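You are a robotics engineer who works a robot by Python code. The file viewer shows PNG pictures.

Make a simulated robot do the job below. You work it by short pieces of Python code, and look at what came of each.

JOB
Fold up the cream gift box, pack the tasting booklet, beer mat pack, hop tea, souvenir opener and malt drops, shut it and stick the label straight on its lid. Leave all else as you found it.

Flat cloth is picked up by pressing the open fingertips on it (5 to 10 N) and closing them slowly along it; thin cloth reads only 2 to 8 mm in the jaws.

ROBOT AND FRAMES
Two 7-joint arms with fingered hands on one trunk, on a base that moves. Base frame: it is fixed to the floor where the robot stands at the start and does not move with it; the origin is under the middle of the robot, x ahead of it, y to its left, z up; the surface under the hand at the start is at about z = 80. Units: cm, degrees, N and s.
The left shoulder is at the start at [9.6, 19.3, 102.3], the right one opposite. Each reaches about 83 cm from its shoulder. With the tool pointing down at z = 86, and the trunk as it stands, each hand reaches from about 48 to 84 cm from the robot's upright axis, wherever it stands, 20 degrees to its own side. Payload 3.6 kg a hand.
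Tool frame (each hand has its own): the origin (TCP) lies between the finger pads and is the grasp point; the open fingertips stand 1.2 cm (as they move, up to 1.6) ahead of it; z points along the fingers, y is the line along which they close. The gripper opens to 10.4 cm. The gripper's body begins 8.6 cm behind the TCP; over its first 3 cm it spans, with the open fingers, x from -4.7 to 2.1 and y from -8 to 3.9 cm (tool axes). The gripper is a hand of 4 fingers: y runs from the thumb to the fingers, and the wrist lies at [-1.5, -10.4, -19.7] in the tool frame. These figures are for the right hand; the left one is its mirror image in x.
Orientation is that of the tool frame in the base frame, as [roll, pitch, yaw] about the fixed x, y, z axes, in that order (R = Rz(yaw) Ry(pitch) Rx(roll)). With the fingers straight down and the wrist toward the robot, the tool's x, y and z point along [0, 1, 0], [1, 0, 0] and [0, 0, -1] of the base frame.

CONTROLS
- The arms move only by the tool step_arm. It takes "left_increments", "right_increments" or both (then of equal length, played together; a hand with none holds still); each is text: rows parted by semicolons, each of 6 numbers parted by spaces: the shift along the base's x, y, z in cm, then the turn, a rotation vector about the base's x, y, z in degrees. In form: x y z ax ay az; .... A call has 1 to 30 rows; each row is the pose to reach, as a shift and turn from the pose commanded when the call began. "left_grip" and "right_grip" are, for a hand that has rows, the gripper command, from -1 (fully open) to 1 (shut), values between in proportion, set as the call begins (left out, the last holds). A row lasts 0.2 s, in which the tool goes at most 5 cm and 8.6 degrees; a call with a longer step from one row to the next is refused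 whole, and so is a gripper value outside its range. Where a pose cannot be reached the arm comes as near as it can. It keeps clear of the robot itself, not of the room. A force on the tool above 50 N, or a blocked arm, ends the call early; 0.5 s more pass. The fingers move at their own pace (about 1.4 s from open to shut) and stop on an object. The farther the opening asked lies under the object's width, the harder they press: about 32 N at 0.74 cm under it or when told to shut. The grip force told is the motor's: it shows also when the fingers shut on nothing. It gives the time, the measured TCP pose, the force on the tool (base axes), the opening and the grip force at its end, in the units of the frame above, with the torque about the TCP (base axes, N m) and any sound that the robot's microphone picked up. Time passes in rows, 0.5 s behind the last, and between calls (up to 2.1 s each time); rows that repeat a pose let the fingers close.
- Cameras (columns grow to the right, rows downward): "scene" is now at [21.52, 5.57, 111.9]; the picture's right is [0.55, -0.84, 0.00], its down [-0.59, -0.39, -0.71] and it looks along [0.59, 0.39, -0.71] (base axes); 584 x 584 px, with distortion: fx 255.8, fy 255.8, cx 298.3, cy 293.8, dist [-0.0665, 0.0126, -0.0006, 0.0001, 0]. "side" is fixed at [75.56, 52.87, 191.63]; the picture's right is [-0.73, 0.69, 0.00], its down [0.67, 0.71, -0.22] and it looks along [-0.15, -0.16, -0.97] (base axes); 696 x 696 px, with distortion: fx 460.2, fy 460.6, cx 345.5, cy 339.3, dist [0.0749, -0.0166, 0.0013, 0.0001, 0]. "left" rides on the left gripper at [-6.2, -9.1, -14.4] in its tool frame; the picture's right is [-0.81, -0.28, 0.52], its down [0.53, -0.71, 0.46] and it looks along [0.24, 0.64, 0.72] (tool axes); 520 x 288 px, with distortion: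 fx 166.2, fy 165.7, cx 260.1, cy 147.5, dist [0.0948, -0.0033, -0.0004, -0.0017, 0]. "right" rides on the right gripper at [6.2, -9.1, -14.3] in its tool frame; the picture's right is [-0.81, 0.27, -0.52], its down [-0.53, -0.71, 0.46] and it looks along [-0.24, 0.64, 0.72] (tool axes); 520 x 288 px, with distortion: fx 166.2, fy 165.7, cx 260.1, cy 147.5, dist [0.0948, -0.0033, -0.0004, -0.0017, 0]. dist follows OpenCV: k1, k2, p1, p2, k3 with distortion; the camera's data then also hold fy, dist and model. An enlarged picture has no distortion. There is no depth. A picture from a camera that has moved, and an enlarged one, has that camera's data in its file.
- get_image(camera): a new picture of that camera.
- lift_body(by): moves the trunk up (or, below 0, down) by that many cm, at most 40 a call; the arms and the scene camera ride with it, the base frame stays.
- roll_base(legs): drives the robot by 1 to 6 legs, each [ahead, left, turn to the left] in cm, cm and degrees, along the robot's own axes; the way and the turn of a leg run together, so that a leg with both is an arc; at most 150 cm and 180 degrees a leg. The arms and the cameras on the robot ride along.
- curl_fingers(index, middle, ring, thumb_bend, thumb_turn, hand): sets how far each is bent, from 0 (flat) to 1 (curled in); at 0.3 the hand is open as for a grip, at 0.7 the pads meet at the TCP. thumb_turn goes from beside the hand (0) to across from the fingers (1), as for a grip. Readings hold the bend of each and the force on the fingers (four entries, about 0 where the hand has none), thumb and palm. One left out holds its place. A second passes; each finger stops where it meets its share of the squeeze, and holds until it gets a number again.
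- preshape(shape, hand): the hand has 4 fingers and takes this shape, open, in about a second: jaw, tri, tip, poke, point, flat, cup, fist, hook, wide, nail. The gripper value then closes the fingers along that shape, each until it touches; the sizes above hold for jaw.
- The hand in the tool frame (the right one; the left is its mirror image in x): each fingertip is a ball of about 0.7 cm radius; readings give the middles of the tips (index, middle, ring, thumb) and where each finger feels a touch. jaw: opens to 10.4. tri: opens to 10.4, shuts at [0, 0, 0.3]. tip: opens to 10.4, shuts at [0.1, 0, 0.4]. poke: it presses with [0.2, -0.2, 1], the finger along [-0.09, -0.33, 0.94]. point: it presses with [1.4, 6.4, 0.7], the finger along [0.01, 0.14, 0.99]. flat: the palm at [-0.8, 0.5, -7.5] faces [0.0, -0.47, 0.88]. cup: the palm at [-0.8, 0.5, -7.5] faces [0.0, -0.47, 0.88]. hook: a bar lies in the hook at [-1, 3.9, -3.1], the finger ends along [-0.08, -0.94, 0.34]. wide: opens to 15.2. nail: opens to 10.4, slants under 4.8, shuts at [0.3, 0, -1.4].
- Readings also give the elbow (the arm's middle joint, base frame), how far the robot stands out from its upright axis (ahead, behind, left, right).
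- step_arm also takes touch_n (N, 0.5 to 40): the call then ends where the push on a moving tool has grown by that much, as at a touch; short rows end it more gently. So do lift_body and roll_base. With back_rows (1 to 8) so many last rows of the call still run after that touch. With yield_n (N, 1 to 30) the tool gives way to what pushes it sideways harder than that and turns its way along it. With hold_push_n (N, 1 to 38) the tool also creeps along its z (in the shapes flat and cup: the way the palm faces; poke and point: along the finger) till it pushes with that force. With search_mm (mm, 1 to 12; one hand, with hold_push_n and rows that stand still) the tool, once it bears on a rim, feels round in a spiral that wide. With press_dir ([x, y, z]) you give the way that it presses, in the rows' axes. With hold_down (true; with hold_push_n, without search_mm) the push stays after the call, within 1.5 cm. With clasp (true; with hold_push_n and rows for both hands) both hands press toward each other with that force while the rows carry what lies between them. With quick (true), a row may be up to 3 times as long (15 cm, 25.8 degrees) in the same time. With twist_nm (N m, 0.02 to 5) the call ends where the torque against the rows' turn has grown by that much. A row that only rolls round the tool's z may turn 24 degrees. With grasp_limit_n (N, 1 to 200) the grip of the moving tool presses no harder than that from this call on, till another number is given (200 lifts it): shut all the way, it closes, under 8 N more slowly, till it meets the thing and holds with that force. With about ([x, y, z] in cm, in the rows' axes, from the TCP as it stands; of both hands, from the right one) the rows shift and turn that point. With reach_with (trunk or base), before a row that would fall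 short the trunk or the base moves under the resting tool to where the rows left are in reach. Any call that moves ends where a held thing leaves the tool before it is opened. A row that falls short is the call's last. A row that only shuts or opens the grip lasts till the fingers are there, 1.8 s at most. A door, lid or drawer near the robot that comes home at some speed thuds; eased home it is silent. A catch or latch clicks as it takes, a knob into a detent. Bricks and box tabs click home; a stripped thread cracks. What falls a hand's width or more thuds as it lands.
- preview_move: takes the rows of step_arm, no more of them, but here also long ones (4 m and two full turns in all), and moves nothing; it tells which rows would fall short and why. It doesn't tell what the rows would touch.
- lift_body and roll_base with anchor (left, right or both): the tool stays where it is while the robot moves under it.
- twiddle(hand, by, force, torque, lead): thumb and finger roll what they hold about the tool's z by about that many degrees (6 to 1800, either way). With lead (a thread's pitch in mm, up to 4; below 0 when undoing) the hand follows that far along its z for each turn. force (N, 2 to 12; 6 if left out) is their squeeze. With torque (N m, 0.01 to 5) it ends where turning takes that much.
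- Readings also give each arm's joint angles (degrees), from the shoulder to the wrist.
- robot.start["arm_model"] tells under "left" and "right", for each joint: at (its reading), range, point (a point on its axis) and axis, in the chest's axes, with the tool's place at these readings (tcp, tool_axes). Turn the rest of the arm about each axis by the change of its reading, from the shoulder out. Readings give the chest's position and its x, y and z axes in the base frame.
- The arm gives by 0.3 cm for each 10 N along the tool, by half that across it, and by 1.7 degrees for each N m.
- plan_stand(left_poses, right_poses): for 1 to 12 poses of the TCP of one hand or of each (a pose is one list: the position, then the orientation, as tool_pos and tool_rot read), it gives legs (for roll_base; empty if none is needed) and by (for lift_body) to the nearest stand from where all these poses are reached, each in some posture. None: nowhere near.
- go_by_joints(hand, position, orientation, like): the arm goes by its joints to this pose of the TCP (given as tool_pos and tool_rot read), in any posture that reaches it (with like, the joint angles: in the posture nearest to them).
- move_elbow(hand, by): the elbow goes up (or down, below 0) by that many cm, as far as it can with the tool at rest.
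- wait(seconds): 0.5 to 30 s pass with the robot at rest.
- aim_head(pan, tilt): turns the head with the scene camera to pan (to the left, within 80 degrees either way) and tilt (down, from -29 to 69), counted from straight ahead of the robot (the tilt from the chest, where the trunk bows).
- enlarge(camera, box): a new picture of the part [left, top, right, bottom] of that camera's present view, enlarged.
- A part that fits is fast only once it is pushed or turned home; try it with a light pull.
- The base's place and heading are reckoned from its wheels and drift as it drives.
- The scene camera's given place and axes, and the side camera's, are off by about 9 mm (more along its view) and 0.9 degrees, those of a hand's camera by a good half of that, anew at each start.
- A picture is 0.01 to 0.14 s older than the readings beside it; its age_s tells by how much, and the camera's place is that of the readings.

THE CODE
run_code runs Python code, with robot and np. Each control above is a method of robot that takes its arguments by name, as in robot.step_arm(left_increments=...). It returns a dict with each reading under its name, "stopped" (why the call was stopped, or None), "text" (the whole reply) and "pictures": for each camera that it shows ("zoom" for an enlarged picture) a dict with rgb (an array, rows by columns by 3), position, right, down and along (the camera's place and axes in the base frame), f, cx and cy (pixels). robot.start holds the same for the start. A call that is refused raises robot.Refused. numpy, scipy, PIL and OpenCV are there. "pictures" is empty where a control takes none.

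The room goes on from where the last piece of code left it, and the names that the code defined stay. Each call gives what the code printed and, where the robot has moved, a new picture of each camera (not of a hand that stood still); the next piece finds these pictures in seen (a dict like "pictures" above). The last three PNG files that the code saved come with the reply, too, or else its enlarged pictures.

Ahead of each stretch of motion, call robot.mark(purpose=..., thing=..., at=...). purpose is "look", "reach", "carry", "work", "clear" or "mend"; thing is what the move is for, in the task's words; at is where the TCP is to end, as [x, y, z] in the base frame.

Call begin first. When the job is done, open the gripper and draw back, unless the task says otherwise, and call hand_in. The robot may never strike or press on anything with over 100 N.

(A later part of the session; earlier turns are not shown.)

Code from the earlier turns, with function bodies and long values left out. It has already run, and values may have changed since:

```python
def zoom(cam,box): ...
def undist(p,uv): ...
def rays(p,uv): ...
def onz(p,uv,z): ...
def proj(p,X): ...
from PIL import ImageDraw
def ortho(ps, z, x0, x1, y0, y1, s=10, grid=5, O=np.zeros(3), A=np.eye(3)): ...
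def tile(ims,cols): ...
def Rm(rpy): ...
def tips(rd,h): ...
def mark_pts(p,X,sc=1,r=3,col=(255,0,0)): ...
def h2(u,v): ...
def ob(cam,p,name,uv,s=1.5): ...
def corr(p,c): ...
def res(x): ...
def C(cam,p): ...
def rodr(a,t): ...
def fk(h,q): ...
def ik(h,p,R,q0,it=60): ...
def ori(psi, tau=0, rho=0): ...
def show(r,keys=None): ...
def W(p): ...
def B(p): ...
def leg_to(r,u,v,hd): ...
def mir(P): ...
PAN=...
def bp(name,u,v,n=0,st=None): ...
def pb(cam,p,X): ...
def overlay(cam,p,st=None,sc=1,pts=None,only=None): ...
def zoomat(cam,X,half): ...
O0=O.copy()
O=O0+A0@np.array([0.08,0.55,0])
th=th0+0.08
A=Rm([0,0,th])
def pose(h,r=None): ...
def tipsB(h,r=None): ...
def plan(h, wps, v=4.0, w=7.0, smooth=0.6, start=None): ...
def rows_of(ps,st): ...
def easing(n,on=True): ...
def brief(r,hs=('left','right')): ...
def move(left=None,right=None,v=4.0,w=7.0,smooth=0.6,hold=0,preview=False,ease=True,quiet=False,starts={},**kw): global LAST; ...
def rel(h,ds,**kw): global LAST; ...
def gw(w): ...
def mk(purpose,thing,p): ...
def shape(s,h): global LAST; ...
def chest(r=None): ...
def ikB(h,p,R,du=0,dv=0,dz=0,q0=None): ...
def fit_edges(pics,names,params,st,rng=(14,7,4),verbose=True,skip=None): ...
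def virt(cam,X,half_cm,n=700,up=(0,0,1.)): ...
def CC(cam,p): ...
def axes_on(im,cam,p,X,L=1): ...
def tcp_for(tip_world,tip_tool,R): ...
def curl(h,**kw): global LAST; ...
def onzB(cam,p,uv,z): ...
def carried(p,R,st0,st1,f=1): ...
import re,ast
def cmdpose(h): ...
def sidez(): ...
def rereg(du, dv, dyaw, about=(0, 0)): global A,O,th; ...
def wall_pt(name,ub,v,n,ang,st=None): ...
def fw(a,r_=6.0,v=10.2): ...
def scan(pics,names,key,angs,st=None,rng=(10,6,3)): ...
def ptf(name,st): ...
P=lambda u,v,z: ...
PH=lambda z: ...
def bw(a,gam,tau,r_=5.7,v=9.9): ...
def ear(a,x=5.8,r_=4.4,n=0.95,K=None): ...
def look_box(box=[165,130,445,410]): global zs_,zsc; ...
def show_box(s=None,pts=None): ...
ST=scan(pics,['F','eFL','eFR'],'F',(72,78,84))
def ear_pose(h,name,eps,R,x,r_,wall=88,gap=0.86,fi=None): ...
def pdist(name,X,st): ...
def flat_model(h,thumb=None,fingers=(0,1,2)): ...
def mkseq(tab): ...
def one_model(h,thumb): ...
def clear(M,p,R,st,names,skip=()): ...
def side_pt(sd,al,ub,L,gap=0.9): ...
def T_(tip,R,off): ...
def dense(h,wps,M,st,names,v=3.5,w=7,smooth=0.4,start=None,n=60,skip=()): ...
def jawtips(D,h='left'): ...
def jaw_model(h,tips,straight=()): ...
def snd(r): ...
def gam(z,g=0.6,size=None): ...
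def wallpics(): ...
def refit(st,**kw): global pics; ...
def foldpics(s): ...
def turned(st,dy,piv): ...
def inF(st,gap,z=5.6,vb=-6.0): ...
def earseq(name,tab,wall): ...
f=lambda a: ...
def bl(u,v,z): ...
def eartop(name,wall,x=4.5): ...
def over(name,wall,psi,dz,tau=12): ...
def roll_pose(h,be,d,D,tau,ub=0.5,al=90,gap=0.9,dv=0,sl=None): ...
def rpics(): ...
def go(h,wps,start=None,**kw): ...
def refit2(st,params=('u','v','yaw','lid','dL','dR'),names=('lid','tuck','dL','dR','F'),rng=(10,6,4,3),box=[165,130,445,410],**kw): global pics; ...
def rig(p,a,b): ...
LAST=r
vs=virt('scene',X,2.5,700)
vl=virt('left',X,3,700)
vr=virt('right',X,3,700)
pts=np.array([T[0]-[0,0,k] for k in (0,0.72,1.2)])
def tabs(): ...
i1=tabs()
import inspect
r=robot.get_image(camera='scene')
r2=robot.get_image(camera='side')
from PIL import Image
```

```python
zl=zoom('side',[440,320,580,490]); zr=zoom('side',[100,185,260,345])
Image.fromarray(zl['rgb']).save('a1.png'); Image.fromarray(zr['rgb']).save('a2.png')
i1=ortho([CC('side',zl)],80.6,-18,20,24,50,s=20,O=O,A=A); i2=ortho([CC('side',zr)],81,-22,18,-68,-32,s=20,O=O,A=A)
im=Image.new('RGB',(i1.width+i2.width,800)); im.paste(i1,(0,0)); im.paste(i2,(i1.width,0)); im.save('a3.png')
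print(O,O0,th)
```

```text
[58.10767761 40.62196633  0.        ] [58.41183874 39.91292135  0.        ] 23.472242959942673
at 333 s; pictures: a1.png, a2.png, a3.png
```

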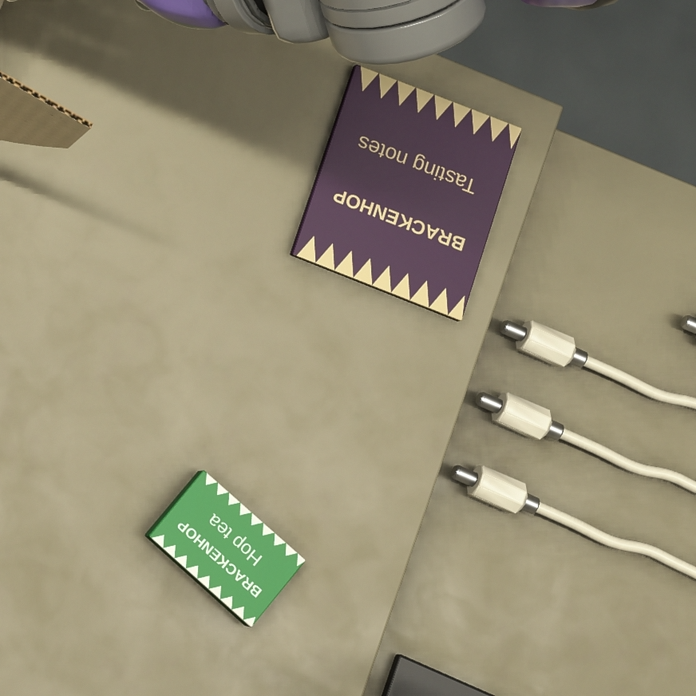

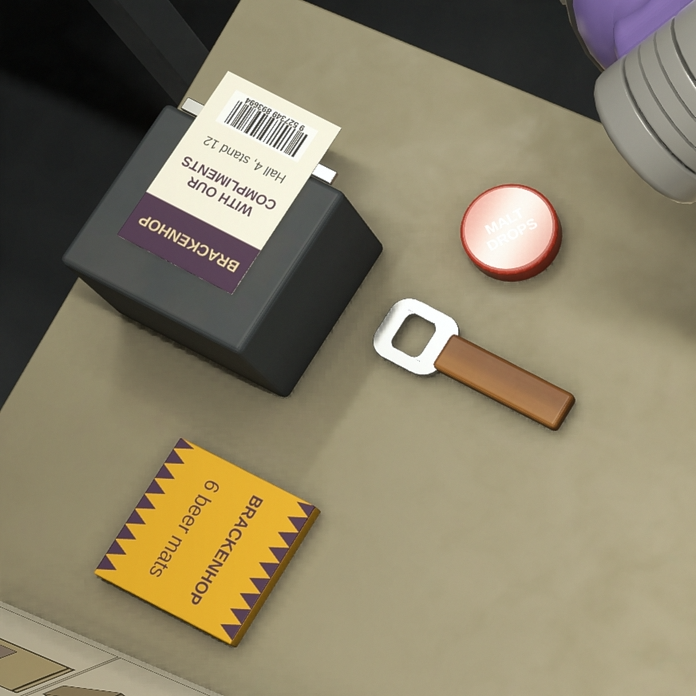

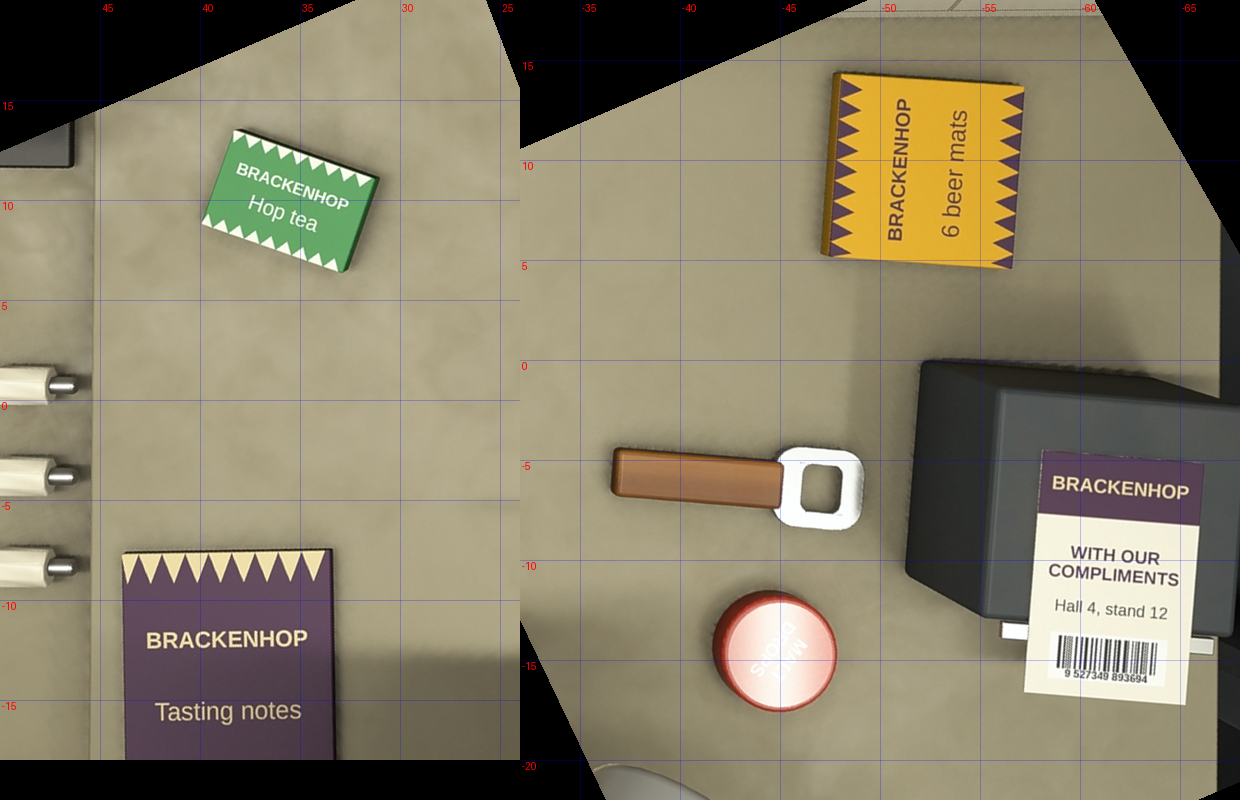

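```python
vs=virt('scene',[-13.8,38.6,80.4],10); vd=virt('side',[-13.8,38.6,80.4],10,up=(1.,0,0))
Image.fromarray(vs['rgb']).save('a1.png'); Image.fromarray(vd['rgb']).save('a2.png')
i1=ortho([CC('side',vd)],80.5,-23,-4,29,48,s=30,O=O,A=A); i2=ortho([CC('scene',vs)],80.5,-23,-4,29,48,s=30,O=O,A=A)
im=Image.new('RGB',(i1.width+i2.width,i1.height)); im.paste(i1,(0,0)); im.paste(i2,(i1.width,0)); im.save('a3.png')
```

```text
at 333 s; pictures: a1.png, a2.png, a3.png
```

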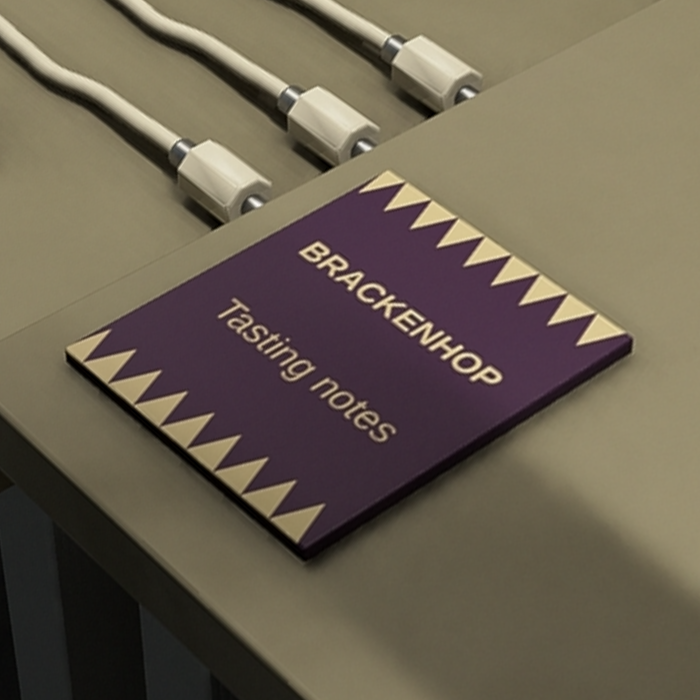

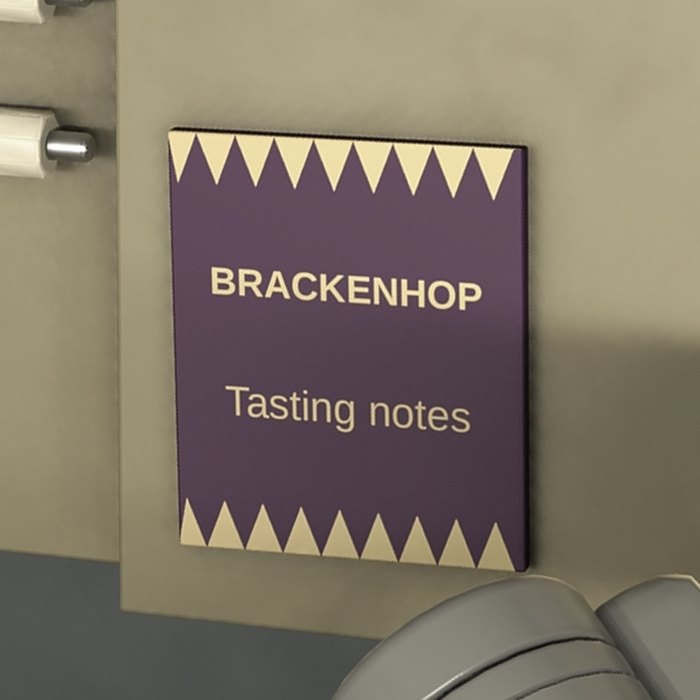

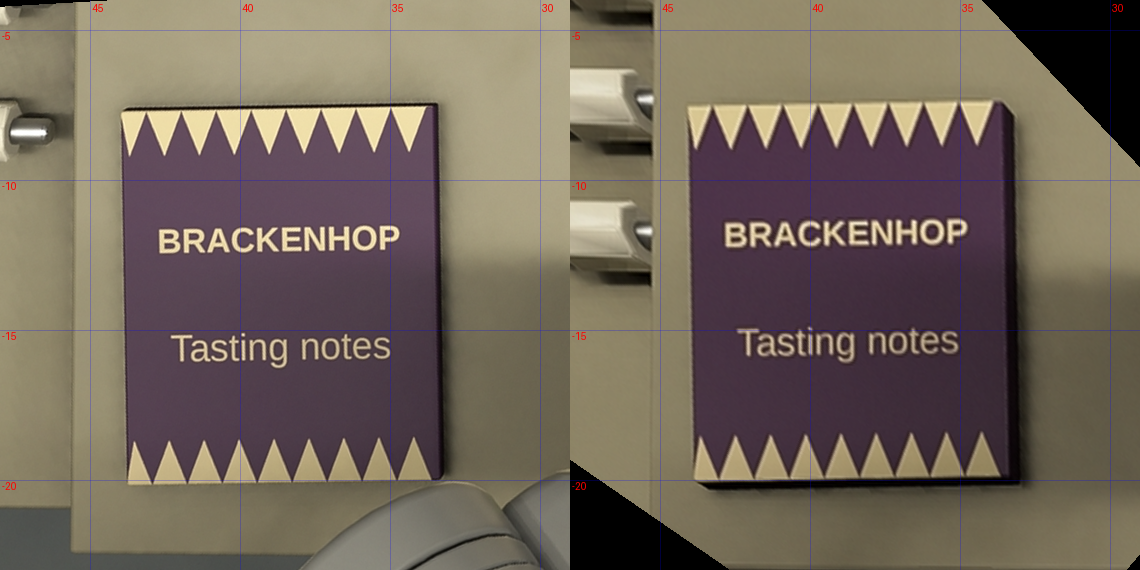

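```python
print({k:np.round(np.array(v['poly'] if isinstance(v,dict) and 'poly' in v else 0),1).tolist() for k,v in PAN.items()} if isinstance(list(PAN.values())[0],dict) else PAN)
RB=ori(-89.2,0,-3)
print(np.round(RB,3))
pB_=np.array([-14.6,38.65,83.6])
mk('reach','tasting booklet',[-14.6,38.65,80.8])
shape('wide','left')
def gww(w): return float(np.clip(1-2*w/15.2,-1,1))
r=move(left=[((-15.0,24,91.5),RB),((-14.7,36,88.5),RB),(pB_,RB,3)],left_grip=gww(12.0),smooth=1.0)
print(r['left_fingertips'], np.round(tipsB('left'),2))
```

```text
{'base': (None, None, None, [(-7.85, -12.05), (7.85, -12.05), (7.85, 12.05), (-7.85, 12.05)]), 'F': ('base', (-7.85, 0), (-1, 0), [(-7.85, -11.8), (-15.66, -11.8), (-15.66, -1.08), (-14.9, -0.75), (-14.6, 0), (-14.9, 0.75), (-15.66, 1.08), (-15.66, 11.8), (-7.85, 11.8)]), 'K': ('base', (7.85, 0), (1, 0), [(7.85, -11.8), (15.75, -11.8), (15.75, 11.8), (7.85, 11.8)]), 'lid': ('K', (15.75, 0), (1, 0), [(15.75, -11), (31.2, -11), (31.2, 11), (15.75, 11)]), 'tuck': ('lid', (31.15, 0), (1, 0), [(31.15, -10.5), (36.2, -10.5), (37.7, -9.9), (38.3, -8.4), (38.3, 8.4), (37.7, 9.9), (36.2, 10.5), (31.15, 10.5)]), 'eKL': ('K', (0, 11.8), (0, 1), [(8.2, 11.8), (8.2, 18.85), (8.55, 19.2), (13.9, 19.2), (15.14, 16.75), (15.45, 11.8)]), 'eFL': ('F', (0, 11.8), (0, 1), [(-8.2, 11.8), (-8.2, 18.85), (-8.55, 19.2), (-13.9, 19.2), (-15.14, 16.75), (-15.45, 11.8)]), 'dL': ('lid', (0, 11), (0, 1), [(16, 11), (16.15, 12), (16.7, 13.2), (17.6, 14.4), (18.9, 15.5), (20.5, 16.6), (22.47, 17.82), (28.04, 17.82), (30.5, 11)]), 'oL': ('base', (0, 12.05), (0, 1), [(-8, 12.05), (-8, 19.94), (8, 19.94), (8, 12.05)]), 'sL': ('oL', (0, 19.94), (0, 1), [(-7.62, 19.94), (-7.6, 20.55), (7.6, 20.55), (7.62, 19.94)]), 'iL': ('sL', (0, 20.55), (0, 1), [(-7.6, 20.55), (-7.29, 28.1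), (7.29, 28.1), (7.6, 20.55)]), 'eKR': ('K', (0, -11.8), (0, -1), [(8.2, -11.8), (8.2, -18.85), (8.55, -19.2), (13.9, -19.2), (15.14, -16.75), (15.45, -11.8)]), 'eFR': ('F', (0, -11.8), (0, -1), [(-8.2, -11.8), (-8.2, -18.85), (-8.55, -19.2), (-13.9, -19.2), (-15.14, -16.75), (-15.45, -11.8)]), 'dR': ('lid', (0, -11), (0, -1), [(16, -11), (16.15, -12), (16.7, -13.2), (17.6, -14.4), (18.9, -15.5), (20.5, -16.6), (22.47, -17.82), (28.04, -17.82), (30.5, -11)]), 'oR': ('base', (0, -12.05), (0, -1), [(-8, -12.05), (-8, -19.94), (8, -19.94), (8, -12.05)]), 'sR': ('oR', (0, -19.94), (0, -1), [(-7.62, -19.94), (-7.6, -20.55), (7.6, -20.55), (7.62, -19.94)]), 'iR': ('sR', (0, -20.55), (0, -1), [(-7.6, -20.55), (-7.29, -28.1), (7.29, -28.1), (7.6, -20.55)])}
[[ 0.999  0.014 -0.052]
 [ 0.014 -1.    -0.001]
 [-0.052  0.    -0.999]]
left wide [[-0.62, 8.04, -1.39], [1.09, 7.95, -0.9], [2.8, 7.92, -1.42], [0.06, -8.35, -1.37]] [0.15, 0.18, 0.16, 0.0, 1.0] 14.91
left p [-14.56  38.47  83.44] y [ 0.01 -1.   -0.  ] z [-0.05 -0.   -1.  ] F [ 0.8 -0.6 -0.2] w 11.98 g 0.1 ff [0.0, 0.0, 0.0, 0.0, 0.0, 0.1] q [100, 59, -82, 56, -56, 84, 82]
right p [-14.93 -15.31  92.92] y [-0.01  1.    0.  ] z [-0.  0. -1.] F [1.1 0.7 0.3] w 5.35 g 0.1 ff [0.0, 0.1, 0.0, 0.0, 0.0, 0.0] q [80, 40, -35, 95, 91, -93, -48]
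  | left joints allow a turn about the tool's z of: [280.0, -60.0]
[[-0.64, 6.63, -0.09], [1.03, 6.74, -0.08], [2.71, 6.84, -0.42], [0.02, -6.71, -0.26]] [[-15.12  31.83  83.56]
 [-13.45  31.74  83.47]
 [-11.76  31.66  83.72]
 [-14.6   45.18  83.7 ]]
at 336 s; pictures: scene, left, side
```

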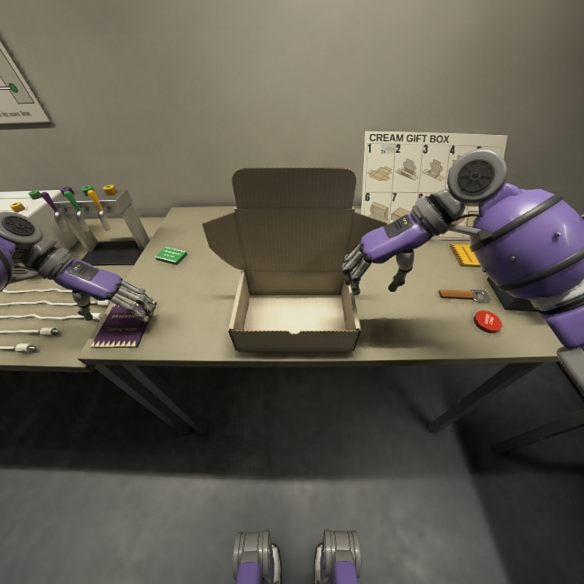

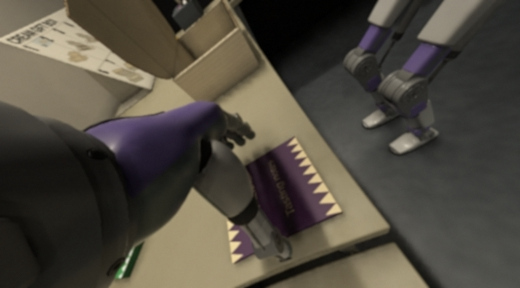

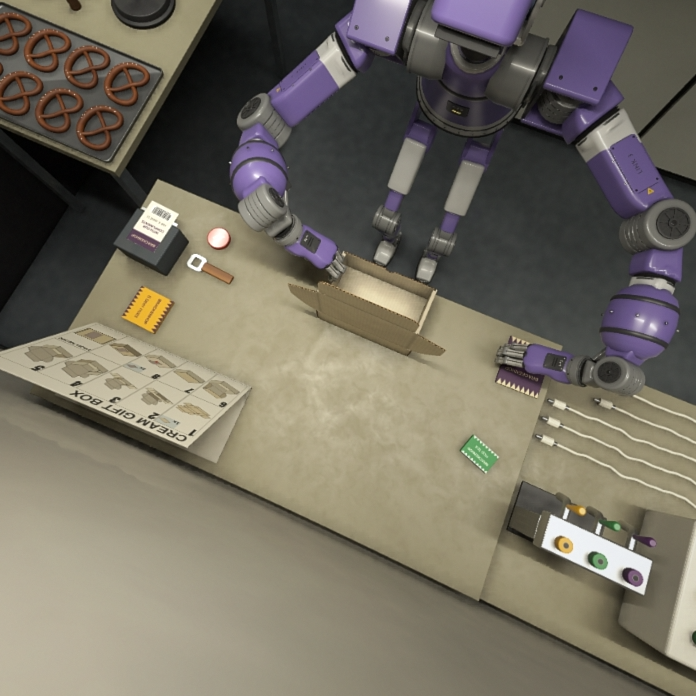

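```python
vl=virt('left',[-13.8,38.6,80.7],10,up=(1.,0,0))
def mark_pts(cam,p,pts,col=(255,0,0),lines=()):
    im=Image.fromarray(p['rgb']).copy();d=ImageDraw.Draw(im)
    for x,y in pb(cam,p,np.array(pts,float)): d.ellipse([x-3,y-3,x+3,y+3],outline=col)
    for L in lines:
        q=pb(cam,p,np.array(L,float)); d.line([tuple(x) for x in q],fill=(0,255,0))
    return im
def rect(c,a,b,yaw,z):
    R=Rm([0,0,yaw]);return [np.r_[c,z]+R@[x*a/2,y*b/2,0] for x,y in ((-1,-1),(1,-1),(1,1),(-1,1),(-1,-1))]
BK=rect((-13.8,38.65),12.45,10.35,0.8,80.7)
mark_pts('left',vl,tipsB('left'),lines=[BK]).save('a1.png')
vs=virt('scene',[-13.8,38.6,81.5],11);mark_pts('scene',vs,tipsB('left'),lines=[BK]).save('a2.png')
vd=virt('side',[-13.8,38.6,81.5],11,up=(1.,0,0));mark_pts('side',vd,tipsB('left'),lines=[BK]).save('a3.png')
print([j['range'] for j in robot.start['arm_model']['left']['joints']] if 'joints' in robot.start['arm_model']['left'] else robot.start['arm_model']['left'])
```

```text
{'at': [60.03, 78.01, 19.97, 119.47, 82.66, -100.83, 25.29], 'range': [[-66.0, 170.0], [-23.0, 147.0], [-147.0, 147.0], [2.0, 144.0], [-164.0, 164.0], [-115.0, 115.0], [-172.0, 172.0]], 'point': [[2.0, 12.46, 0.0], [2.0, 19.26, 0.0], [3.68, 28.42, -0.97], [8.14, 49.99, -0.38], [9.48, 48.71, 9.11], [10.82, 40.49, 26.84], [16.1, 40.49, 25.3]], 'axis': [[0.0, -1.0, 0.0], [0.4995, 0.0, 0.8663], [-0.18, -0.9782, 0.1038], [0.9671, -0.1952, -0.1634], [-0.0682, 0.4194, -0.9052], [-0.1197, -0.9042, -0.4099], [-0.96, 0.0002, 0.28]], 'slides': [False, False, False, False, False, False, False], 'tcp': [30.99, 38.99, 17.28], 'tool_axes': [[0.0001, 1.0, -0.0002], [0.8013, 0.0, 0.5982], [0.5982, -0.0002, -0.8013]]}
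at 336 s; pictures: a1.png, a2.png, a3.png
```

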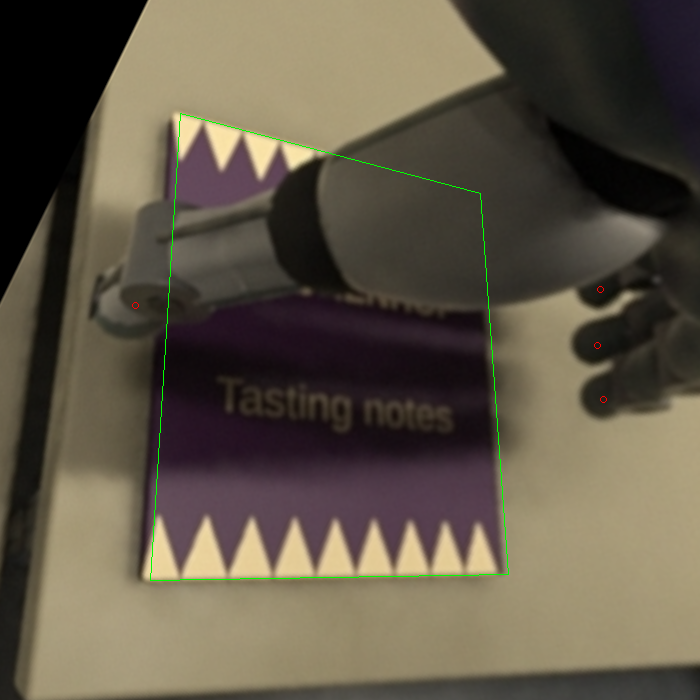

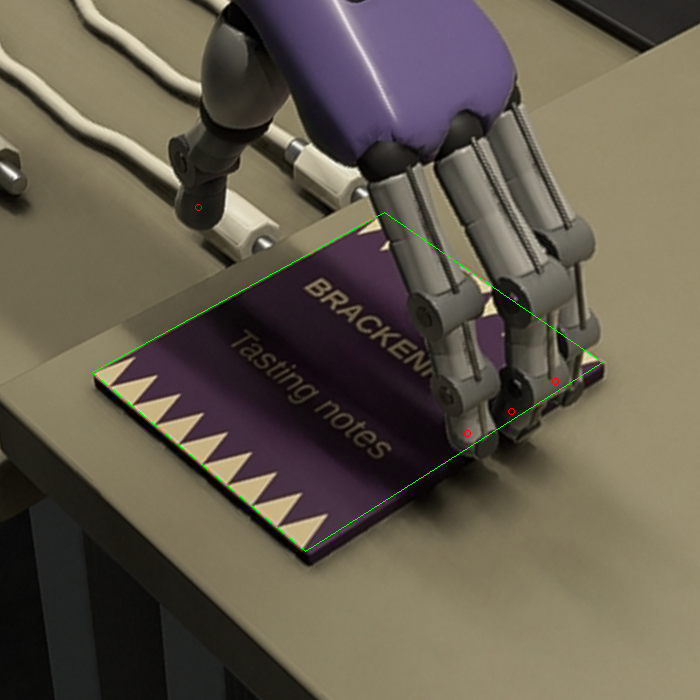

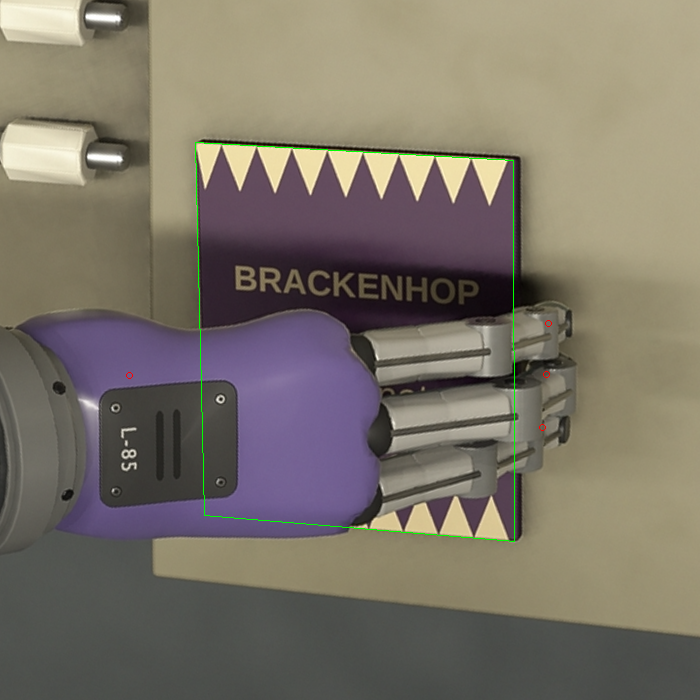

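```python
RB=ori(-89.2,0.8,-3)
r=move(left=[((-14.6,38.66,81.5),RB,1.5)],left_grip=gww(11.4))
r=move(left=[((-14.6,38.66,80.55),RB,0.25)],touch_n=2,ease=False)
print(np.round(tipsB('left'),2))
```

```text
left p [-14.75  38.73  81.39] y [ 0.02 -1.    0.01] z [-0.05 -0.01 -1.  ] F [-0.1  0.2 -0.8] w 11.65 g 0.0 ff [0.1, 0.0, 0.1, 0.0, 0.0, 0.0] q [98, 58, -82, 53, -55, 83, 79]
right p [-14.95 -15.3   92.92] y [-0.01  1.    0.  ] z [-0.  0. -1.] F [0.1 0.6 0.8] w 5.35 g 0.0 ff [0.0, 0.0, 0.0, 0.1, 0.0, 0.0] q [80, 40, -35, 95, 91, -93, -48]
  | left joints allow a turn about the tool's z of: [50.0, -60.0]
STOPPED: stopped in row 4 (left hand): the force on the tool changed by as much as was asked; the commanded pose now lies on the row's line, as far along as the tool got
left p [-14.45  38.63  80.85] y [ 0.01 -1.    0.01] z [-0.05 -0.01 -1.  ] F [0.1 0.6 1. ] w 11.35 g 0.1 ff [0.1, 0.9, 0.1, 0.0, 0.0, 0.0] q [98, 57, -82, 51, -55, 84, 78]
right p [-14.93 -15.31  92.9 ] y [-0.01  1.    0.  ] z [-0.  0. -1.] F [-0.1 -0.1 -0.6] w 5.35 g 0.1 ff [0.1, 0.0, 0.0, 0.0, 0.1, 0.0] q [80, 40, -35, 95, 91, -93, -48]
  | left_touch: [-, [1.42, 6.62, 0.92], -, -] | left joints allow a turn about the tool's z of: [30.0, -60.0] | stopped in row 4 (left hand): the force on the tool changed by as much as was asked; the commanded pose now lies on the row's line, as far along as the tool got
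[[-14.97  32.28  80.95]
 [-13.37  32.17  80.79]
 [-11.63  32.23  81.21]
 [-14.57  45.1   80.87]]
at 338 s; pictures: scene, left, side
```

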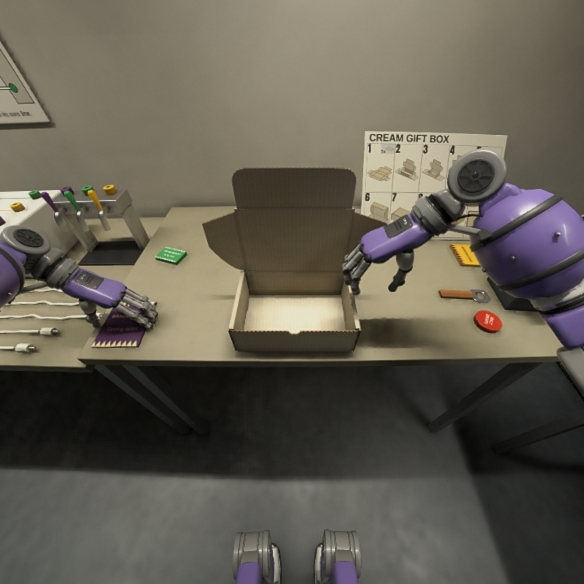

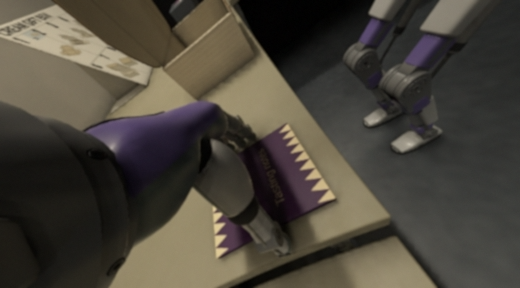

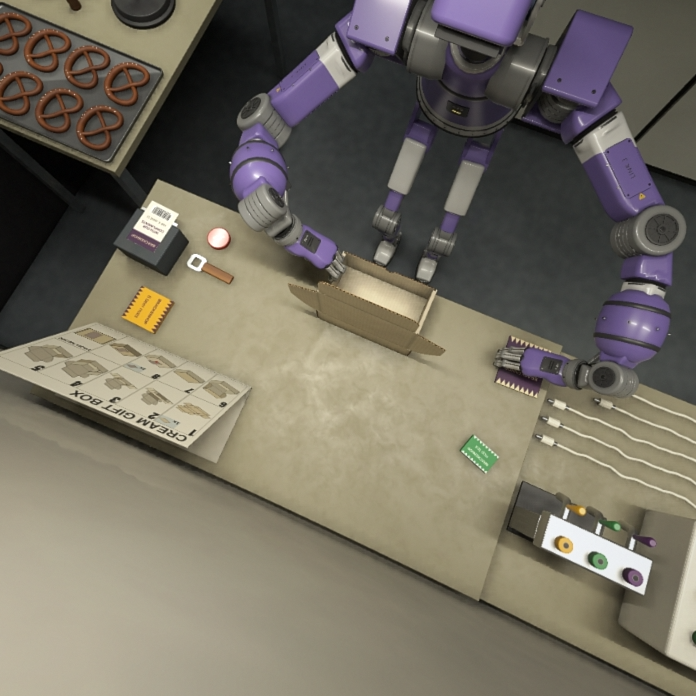

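```python
r=move(left=[((-14.5,38.63,80.98),RB,1)],left_grip=gww(9.0),grasp_limit_n=10,hold=4,ease=False)
print(np.round(tipsB('left'),2))
vs=virt('scene',[-13.8,38.6,81.5],9);mark_pts('scene',vs,tipsB('left'),lines=[BK]).save('a1.png')
vl=virt('left',[-13.8,38.6,80.7],9,up=(1.,0,0));mark_pts('left',vl,tipsB('left'),lines=[BK]).save('a2.png')
```

```text
left p [-14.34  38.56  81.08] y [ 0.02 -1.    0.02] z [-0.05 -0.02 -1.  ] F [-0.3  0.1  2.5] w 10.1 g 5.3 ff [1.9, 1.4, 0.7, 0.0, 3.8, 0.0] q [98, 57, -82, 51, -55, 84, 78]
right p [-14.95 -15.32  92.91] y [-0.01  1.    0.  ] z [-0.  0. -1.] F [0.1 0.2 0.3] w 5.35 g 0.1 ff [0.0, 0.0, 0.1, 0.1, 0.1, 0.0] q [80, 40, -35, 95, 91, -93, -48]
  | left_mean force: [0.16, -0.55, 2.82] | left_touch: [[-0.6, 5.32, 0.64], [1.51, 6.16, 1.14], [2.8, 5.32, 0.38], [-0.02, -5.11, 0.39]] | right_mean force: [0.04, -0.14, 0.19] | left joints allow a turn about the tool's z of: [30.0, -60.0]
[[-14.84  32.87  80.89]
 [-13.15  32.64  80.71]
 [-11.57  32.99  81.02]
 [-14.5   44.34  80.84]]
at 339 s; pictures: scene, left, side, a1.png, a2.png
```

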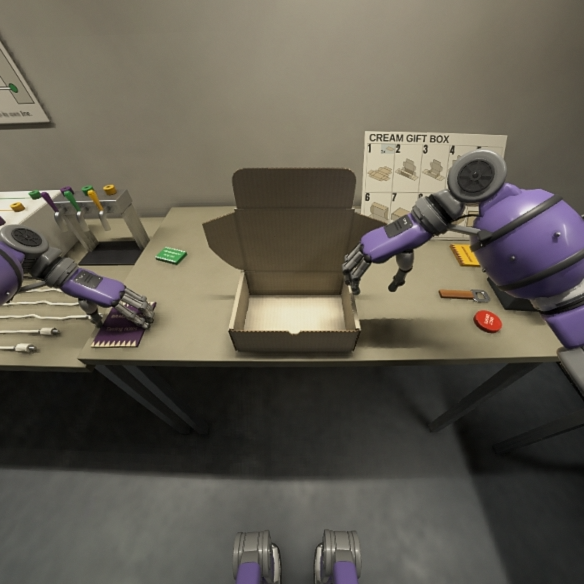

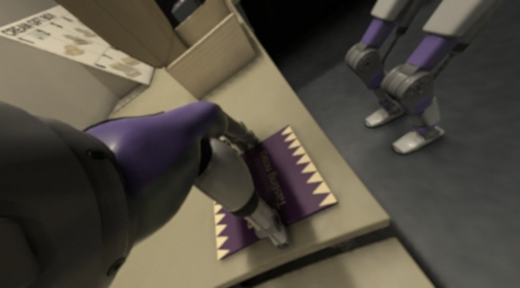

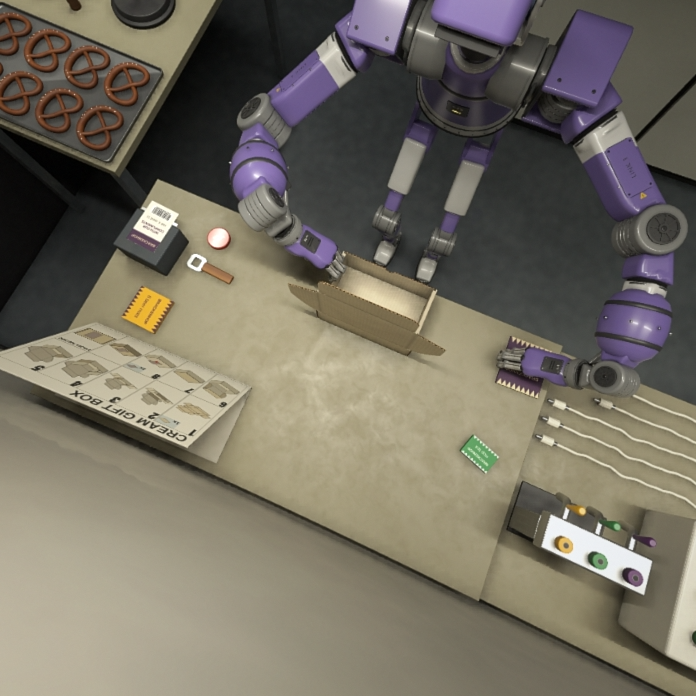

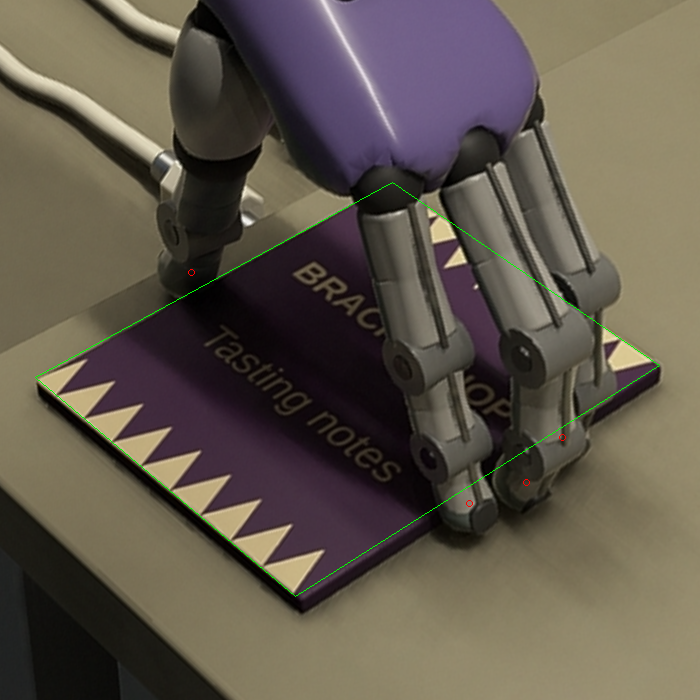

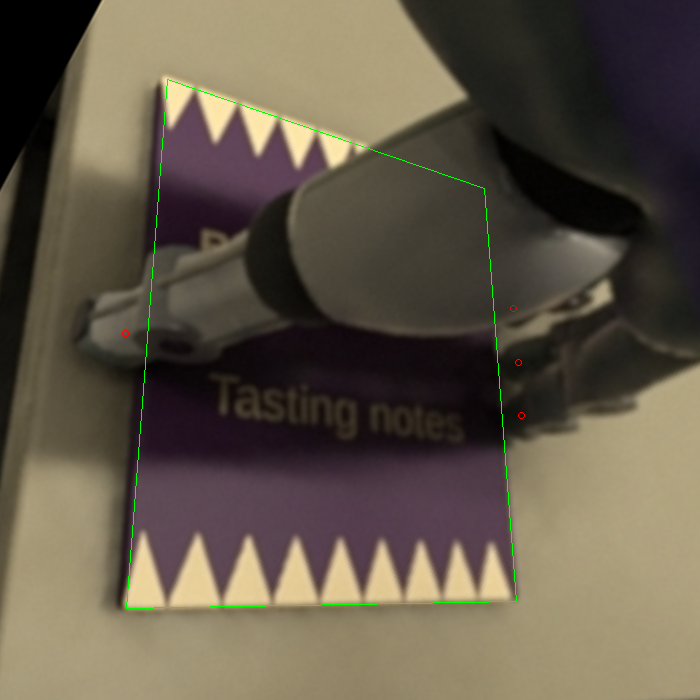

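```python
mk('carry','tasting booklet',bl(0,3,81.4))
r=move(left=[((-14.45,38.6,81.1),RB,0.05),((-14.45,38.6,83.2),RB,0.8)],left_grip=1,grasp_limit_n=10,ease=False,smooth=0)
print(np.round(tipsB('left'),2))
vs=virt('scene',[-13.8,38.6,82.5],9);mark_pts('scene',vs,tipsB('left'),lines=[rect((-13.8,38.65),12.45,10.35,0.8,82.85)]).save('a1.png')
```

```text
STOPPED: stopped in row 5 (left hand): the held thing left the tool; the commanded pose is now the measured one
left p [-14.58  38.76  82.38] y [ 0.01 -1.    0.02] z [-0.05 -0.02 -1.  ] F [ 0.2  0.7 -0.8] w 8.89 g 0.0 ff [0.0, 0.0, 0.0, 0.0, 0.0, 0.0] q [99, 58, -81, 53, -56, 85, 80]
right p [-14.92 -15.31  92.9 ] y [-0.01  1.    0.  ] z [-0.  0. -1.] F [-0.4  0.4  0. ] w 5.35 g 0.1 ff [0.0, 0.0, 0.0, 0.1, 0.0, 0.0] q [80, 40, -35, 95, 91, -93, -48]
  | left joints allow a turn about the tool's z of: [280.0, -60.0] | stopped in row 5 (left hand): the held thing left the tool; the commanded pose is now the measured one
[[-15.16  33.83  82.11]
 [-13.42  33.67  82.03]
 [-11.83  33.66  82.29]
 [-14.66  43.74  81.93]]
at 341 s; pictures: scene, left, side, a1.png
```

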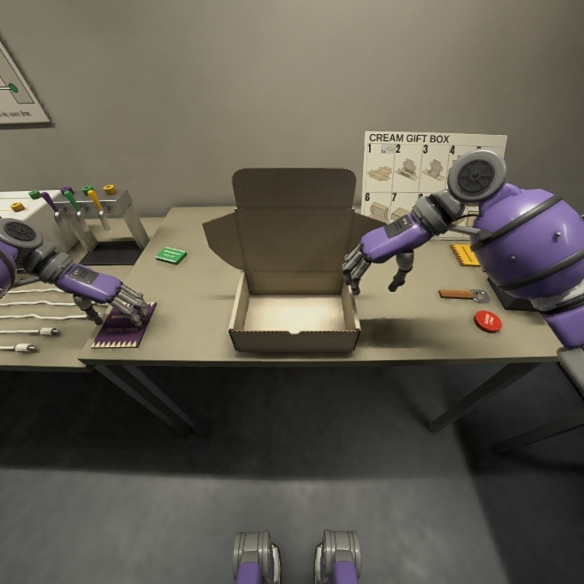

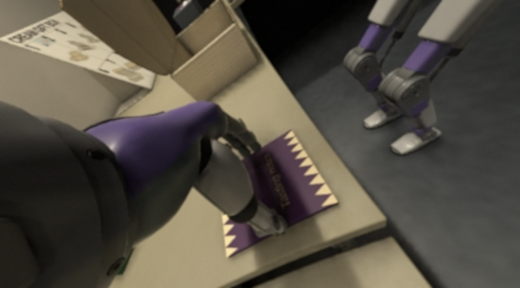

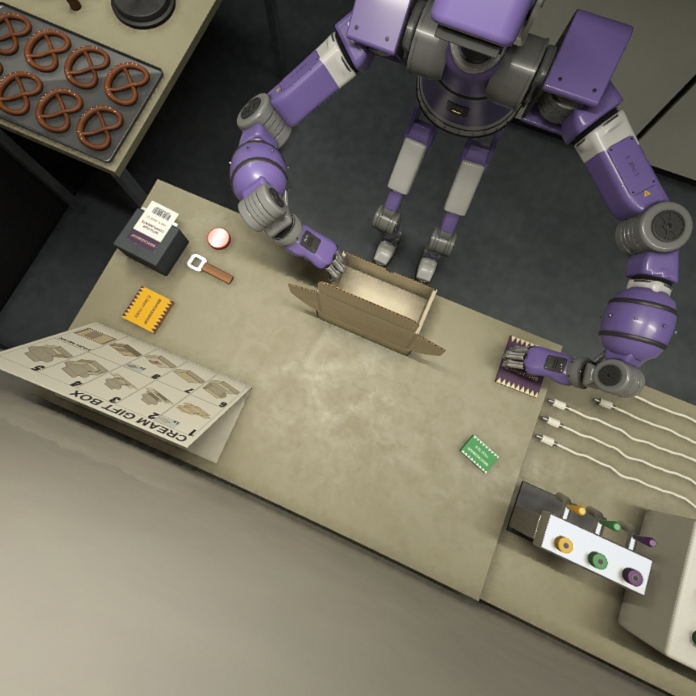

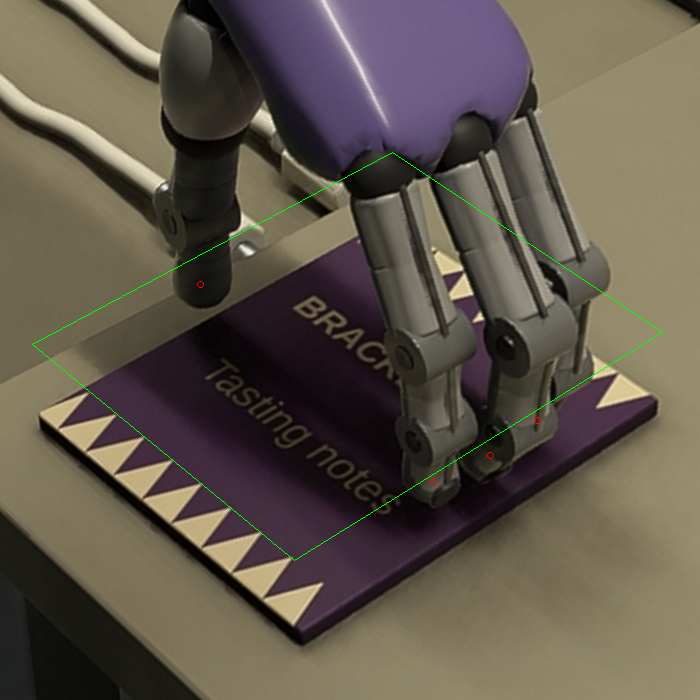

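```python
mk('mend','tasting booklet',[-14.0,38.62,80.9])
RB=ori(-89.2,0.8,3)
r=move(left=[((-14.1,38.62,81.9),RB,0.3)],left_grip=gww(11.4),hold=1)
print(r['left_bend'],r['left_fingertips'])
curl('left',ring=0.12)
print(LAST['left_bend'],LAST['left_fingertips'])
r=move(left=[((-14.1,38.62,80.85),RB,0.4)],ease=False)
print(np.round(tipsB('left'),2))
```

```text
left p [-14.09  38.67  81.82] y [ 0.02 -1.    0.01] z [ 0.05 -0.01 -1.  ] F [-0.6  0.7  0.6] w 11.39 g 0.0 ff [0.0, 0.1, 0.1, 0.0, 0.1, 0.0] q [96, 62, -80, 60, -55, 78, 78]
right p [-14.93 -15.31  92.9 ] y [-0.01  1.    0.  ] z [-0.  0. -1.] F [-1.2  0.4 -0.2] w 5.35 g 0.1 ff [0.0, 0.1, 0.1, 0.1, 0.0, 0.1] q [80, 40, -35, 95, 91, -93, -48]
  | left joints allow a turn about the tool's z of: [280.0, -60.0]
[0.28, 0.27, 0.27, 0.18, 0.97] [[-0.61, 6.45, -0.02], [1.13, 6.38, 0.04], [2.62, 6.46, -0.31], [0.0, -6.42, -0.08]]
left [[-0.61, 6.45, -0.02], [1.13, 6.38, 0.04], [3.0, 7.88, -0.86], [0.0, -6.42, -0.08]] [0.28, 0.27, 0.16, 0.09, 0.98]
[0.28, 0.27, 0.16, 0.09, 0.98] [[-0.61, 6.45, -0.02], [1.13, 6.38, 0.04], [3.0, 7.88, -0.86], [0.0, -6.42, -0.08]]
left p [-14.16  38.42  80.85] y [ 0.02 -1.    0.01] z [ 0.05 -0.01 -1.  ] F [-0.5 -0.7 -0.7] w 11.33 g 0.0 ff [0.1, 0.1, 0.0, 0.0, 0.0, 0.0] q [95, 61, -80, 59, -55, 77, 77]
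right p [-14.93 -15.31  92.9 ] y [-0.01  1.    0.  ] z [-0.  0. -1.] F [0.2 0.  0.2] w 5.35 g 0.0 ff [0.0, 0.0, 0.0, 0.0, 0.0, 0.0] q [80, 40, -35, 95, 91, -93, -48]
  | left joints allow a turn about the tool's z of: [280.0, -60.0]
[[-14.67  31.96  80.93]
 [-12.93  32.06  80.96]
 [-11.12  30.09  82.37]
 [-14.26  44.84  80.84]]
at 345 s; pictures: scene, left, side
```

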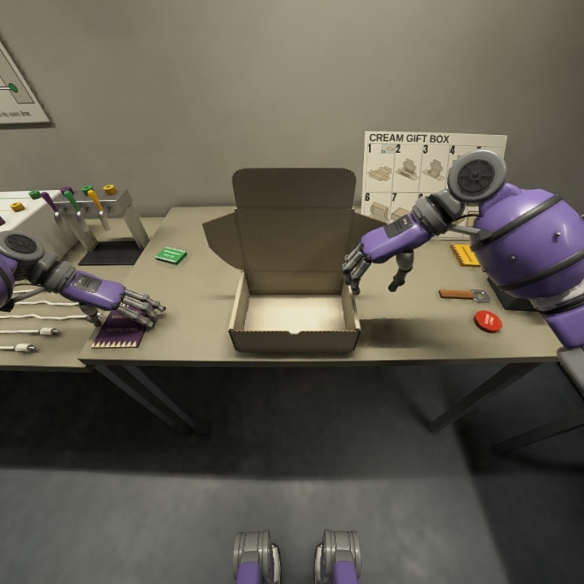

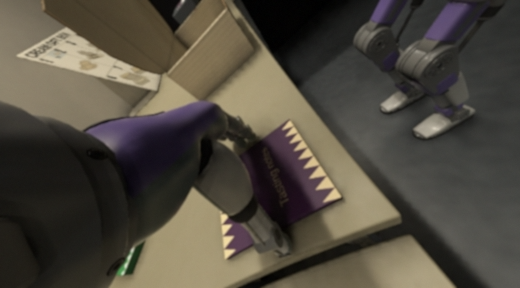

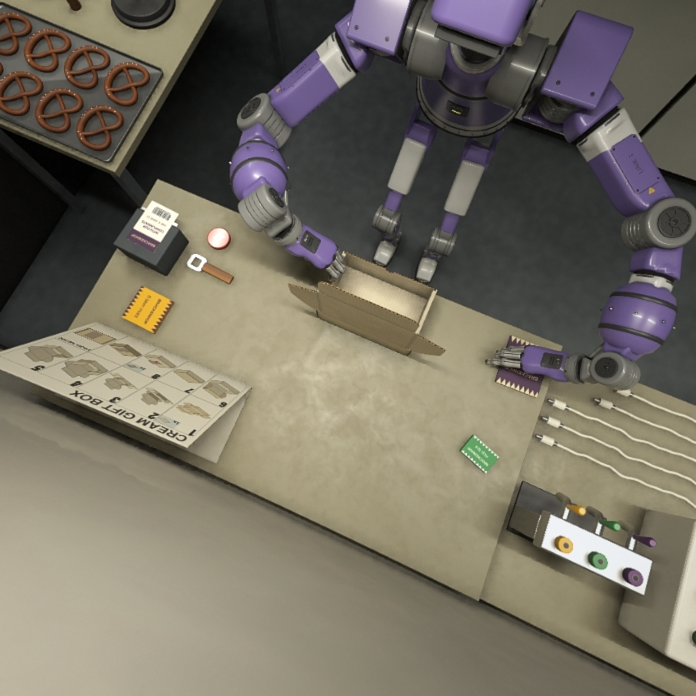

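```python
curl('left',index=0.42,middle=0.42,thumb_bend=0.42)
brief(LAST,('left',)); print(np.round(tipsB('left'),2))
def touchB(h):
    p,R=pose(h); t=re.search(h+r'_touch: (\[.*\])',LAST['text'])
    if not t: return None
    L=ast.literal_eval(re.sub(r'-(?=[,\]])','None',t.group(1)))
    T=tipsB(h)
    for k,x in enumerate(L):
        if x is not None:
            c=p+R@np.array(x); d=c-T[k] if k<4 else c; print(k,np.round(c,2),'from tip centre',np.round(d,2))
touchB('left')
vs=virt('scene',[-13.8,38.6,81.5],9);mark_pts('scene',vs,tipsB('left'),lines=[BK]).save('a1.png')
```

```text
left [[-0.71, 5.25, 0.37], [1.25, 5.13, 0.33], [2.98, 8.39, -1.25], [0.05, -6.5, -0.08]] [0.36, 0.36, 0.12, 0.19, 0.97]
left p [-14.17  38.4   80.98] y [ 0.01 -1.    0.02] z [ 0.05 -0.02 -1.  ] F [ 0.7 -0.9  3.7] w 10.17 g 3.1 ff [3.2, 1.1, 0.1, 0.0, 1.6, 0.0] q [95, 62, -80, 59, -55, 77, 77]
  | left_mean force: [0.13, -0.69, 1.81] | left_touch: [[-0.91, 5.25, 0.91], [1.15, 4.61, 0.62], -, [-0.02, -5.95, 0.26]] | right_mean force: [-0.08, -0.02, 0.14]
[[-14.78  33.13  80.67]
 [-12.83  33.28  80.82]
 [-11.15  30.08  82.55]
 [-14.21  44.9   80.94]]
0 [-14.95  33.12  80.12] from tip centre [-0.17 -0.01 -0.55]
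1 [-12.92  33.79  80.51] from tip centre [-0.09  0.51 -0.3 ]
3 [-14.25  44.34  80.61] from tip centre [-0.04 -0.56 -0.33]
at 346 s; pictures: scene, left, side, a1.png
```

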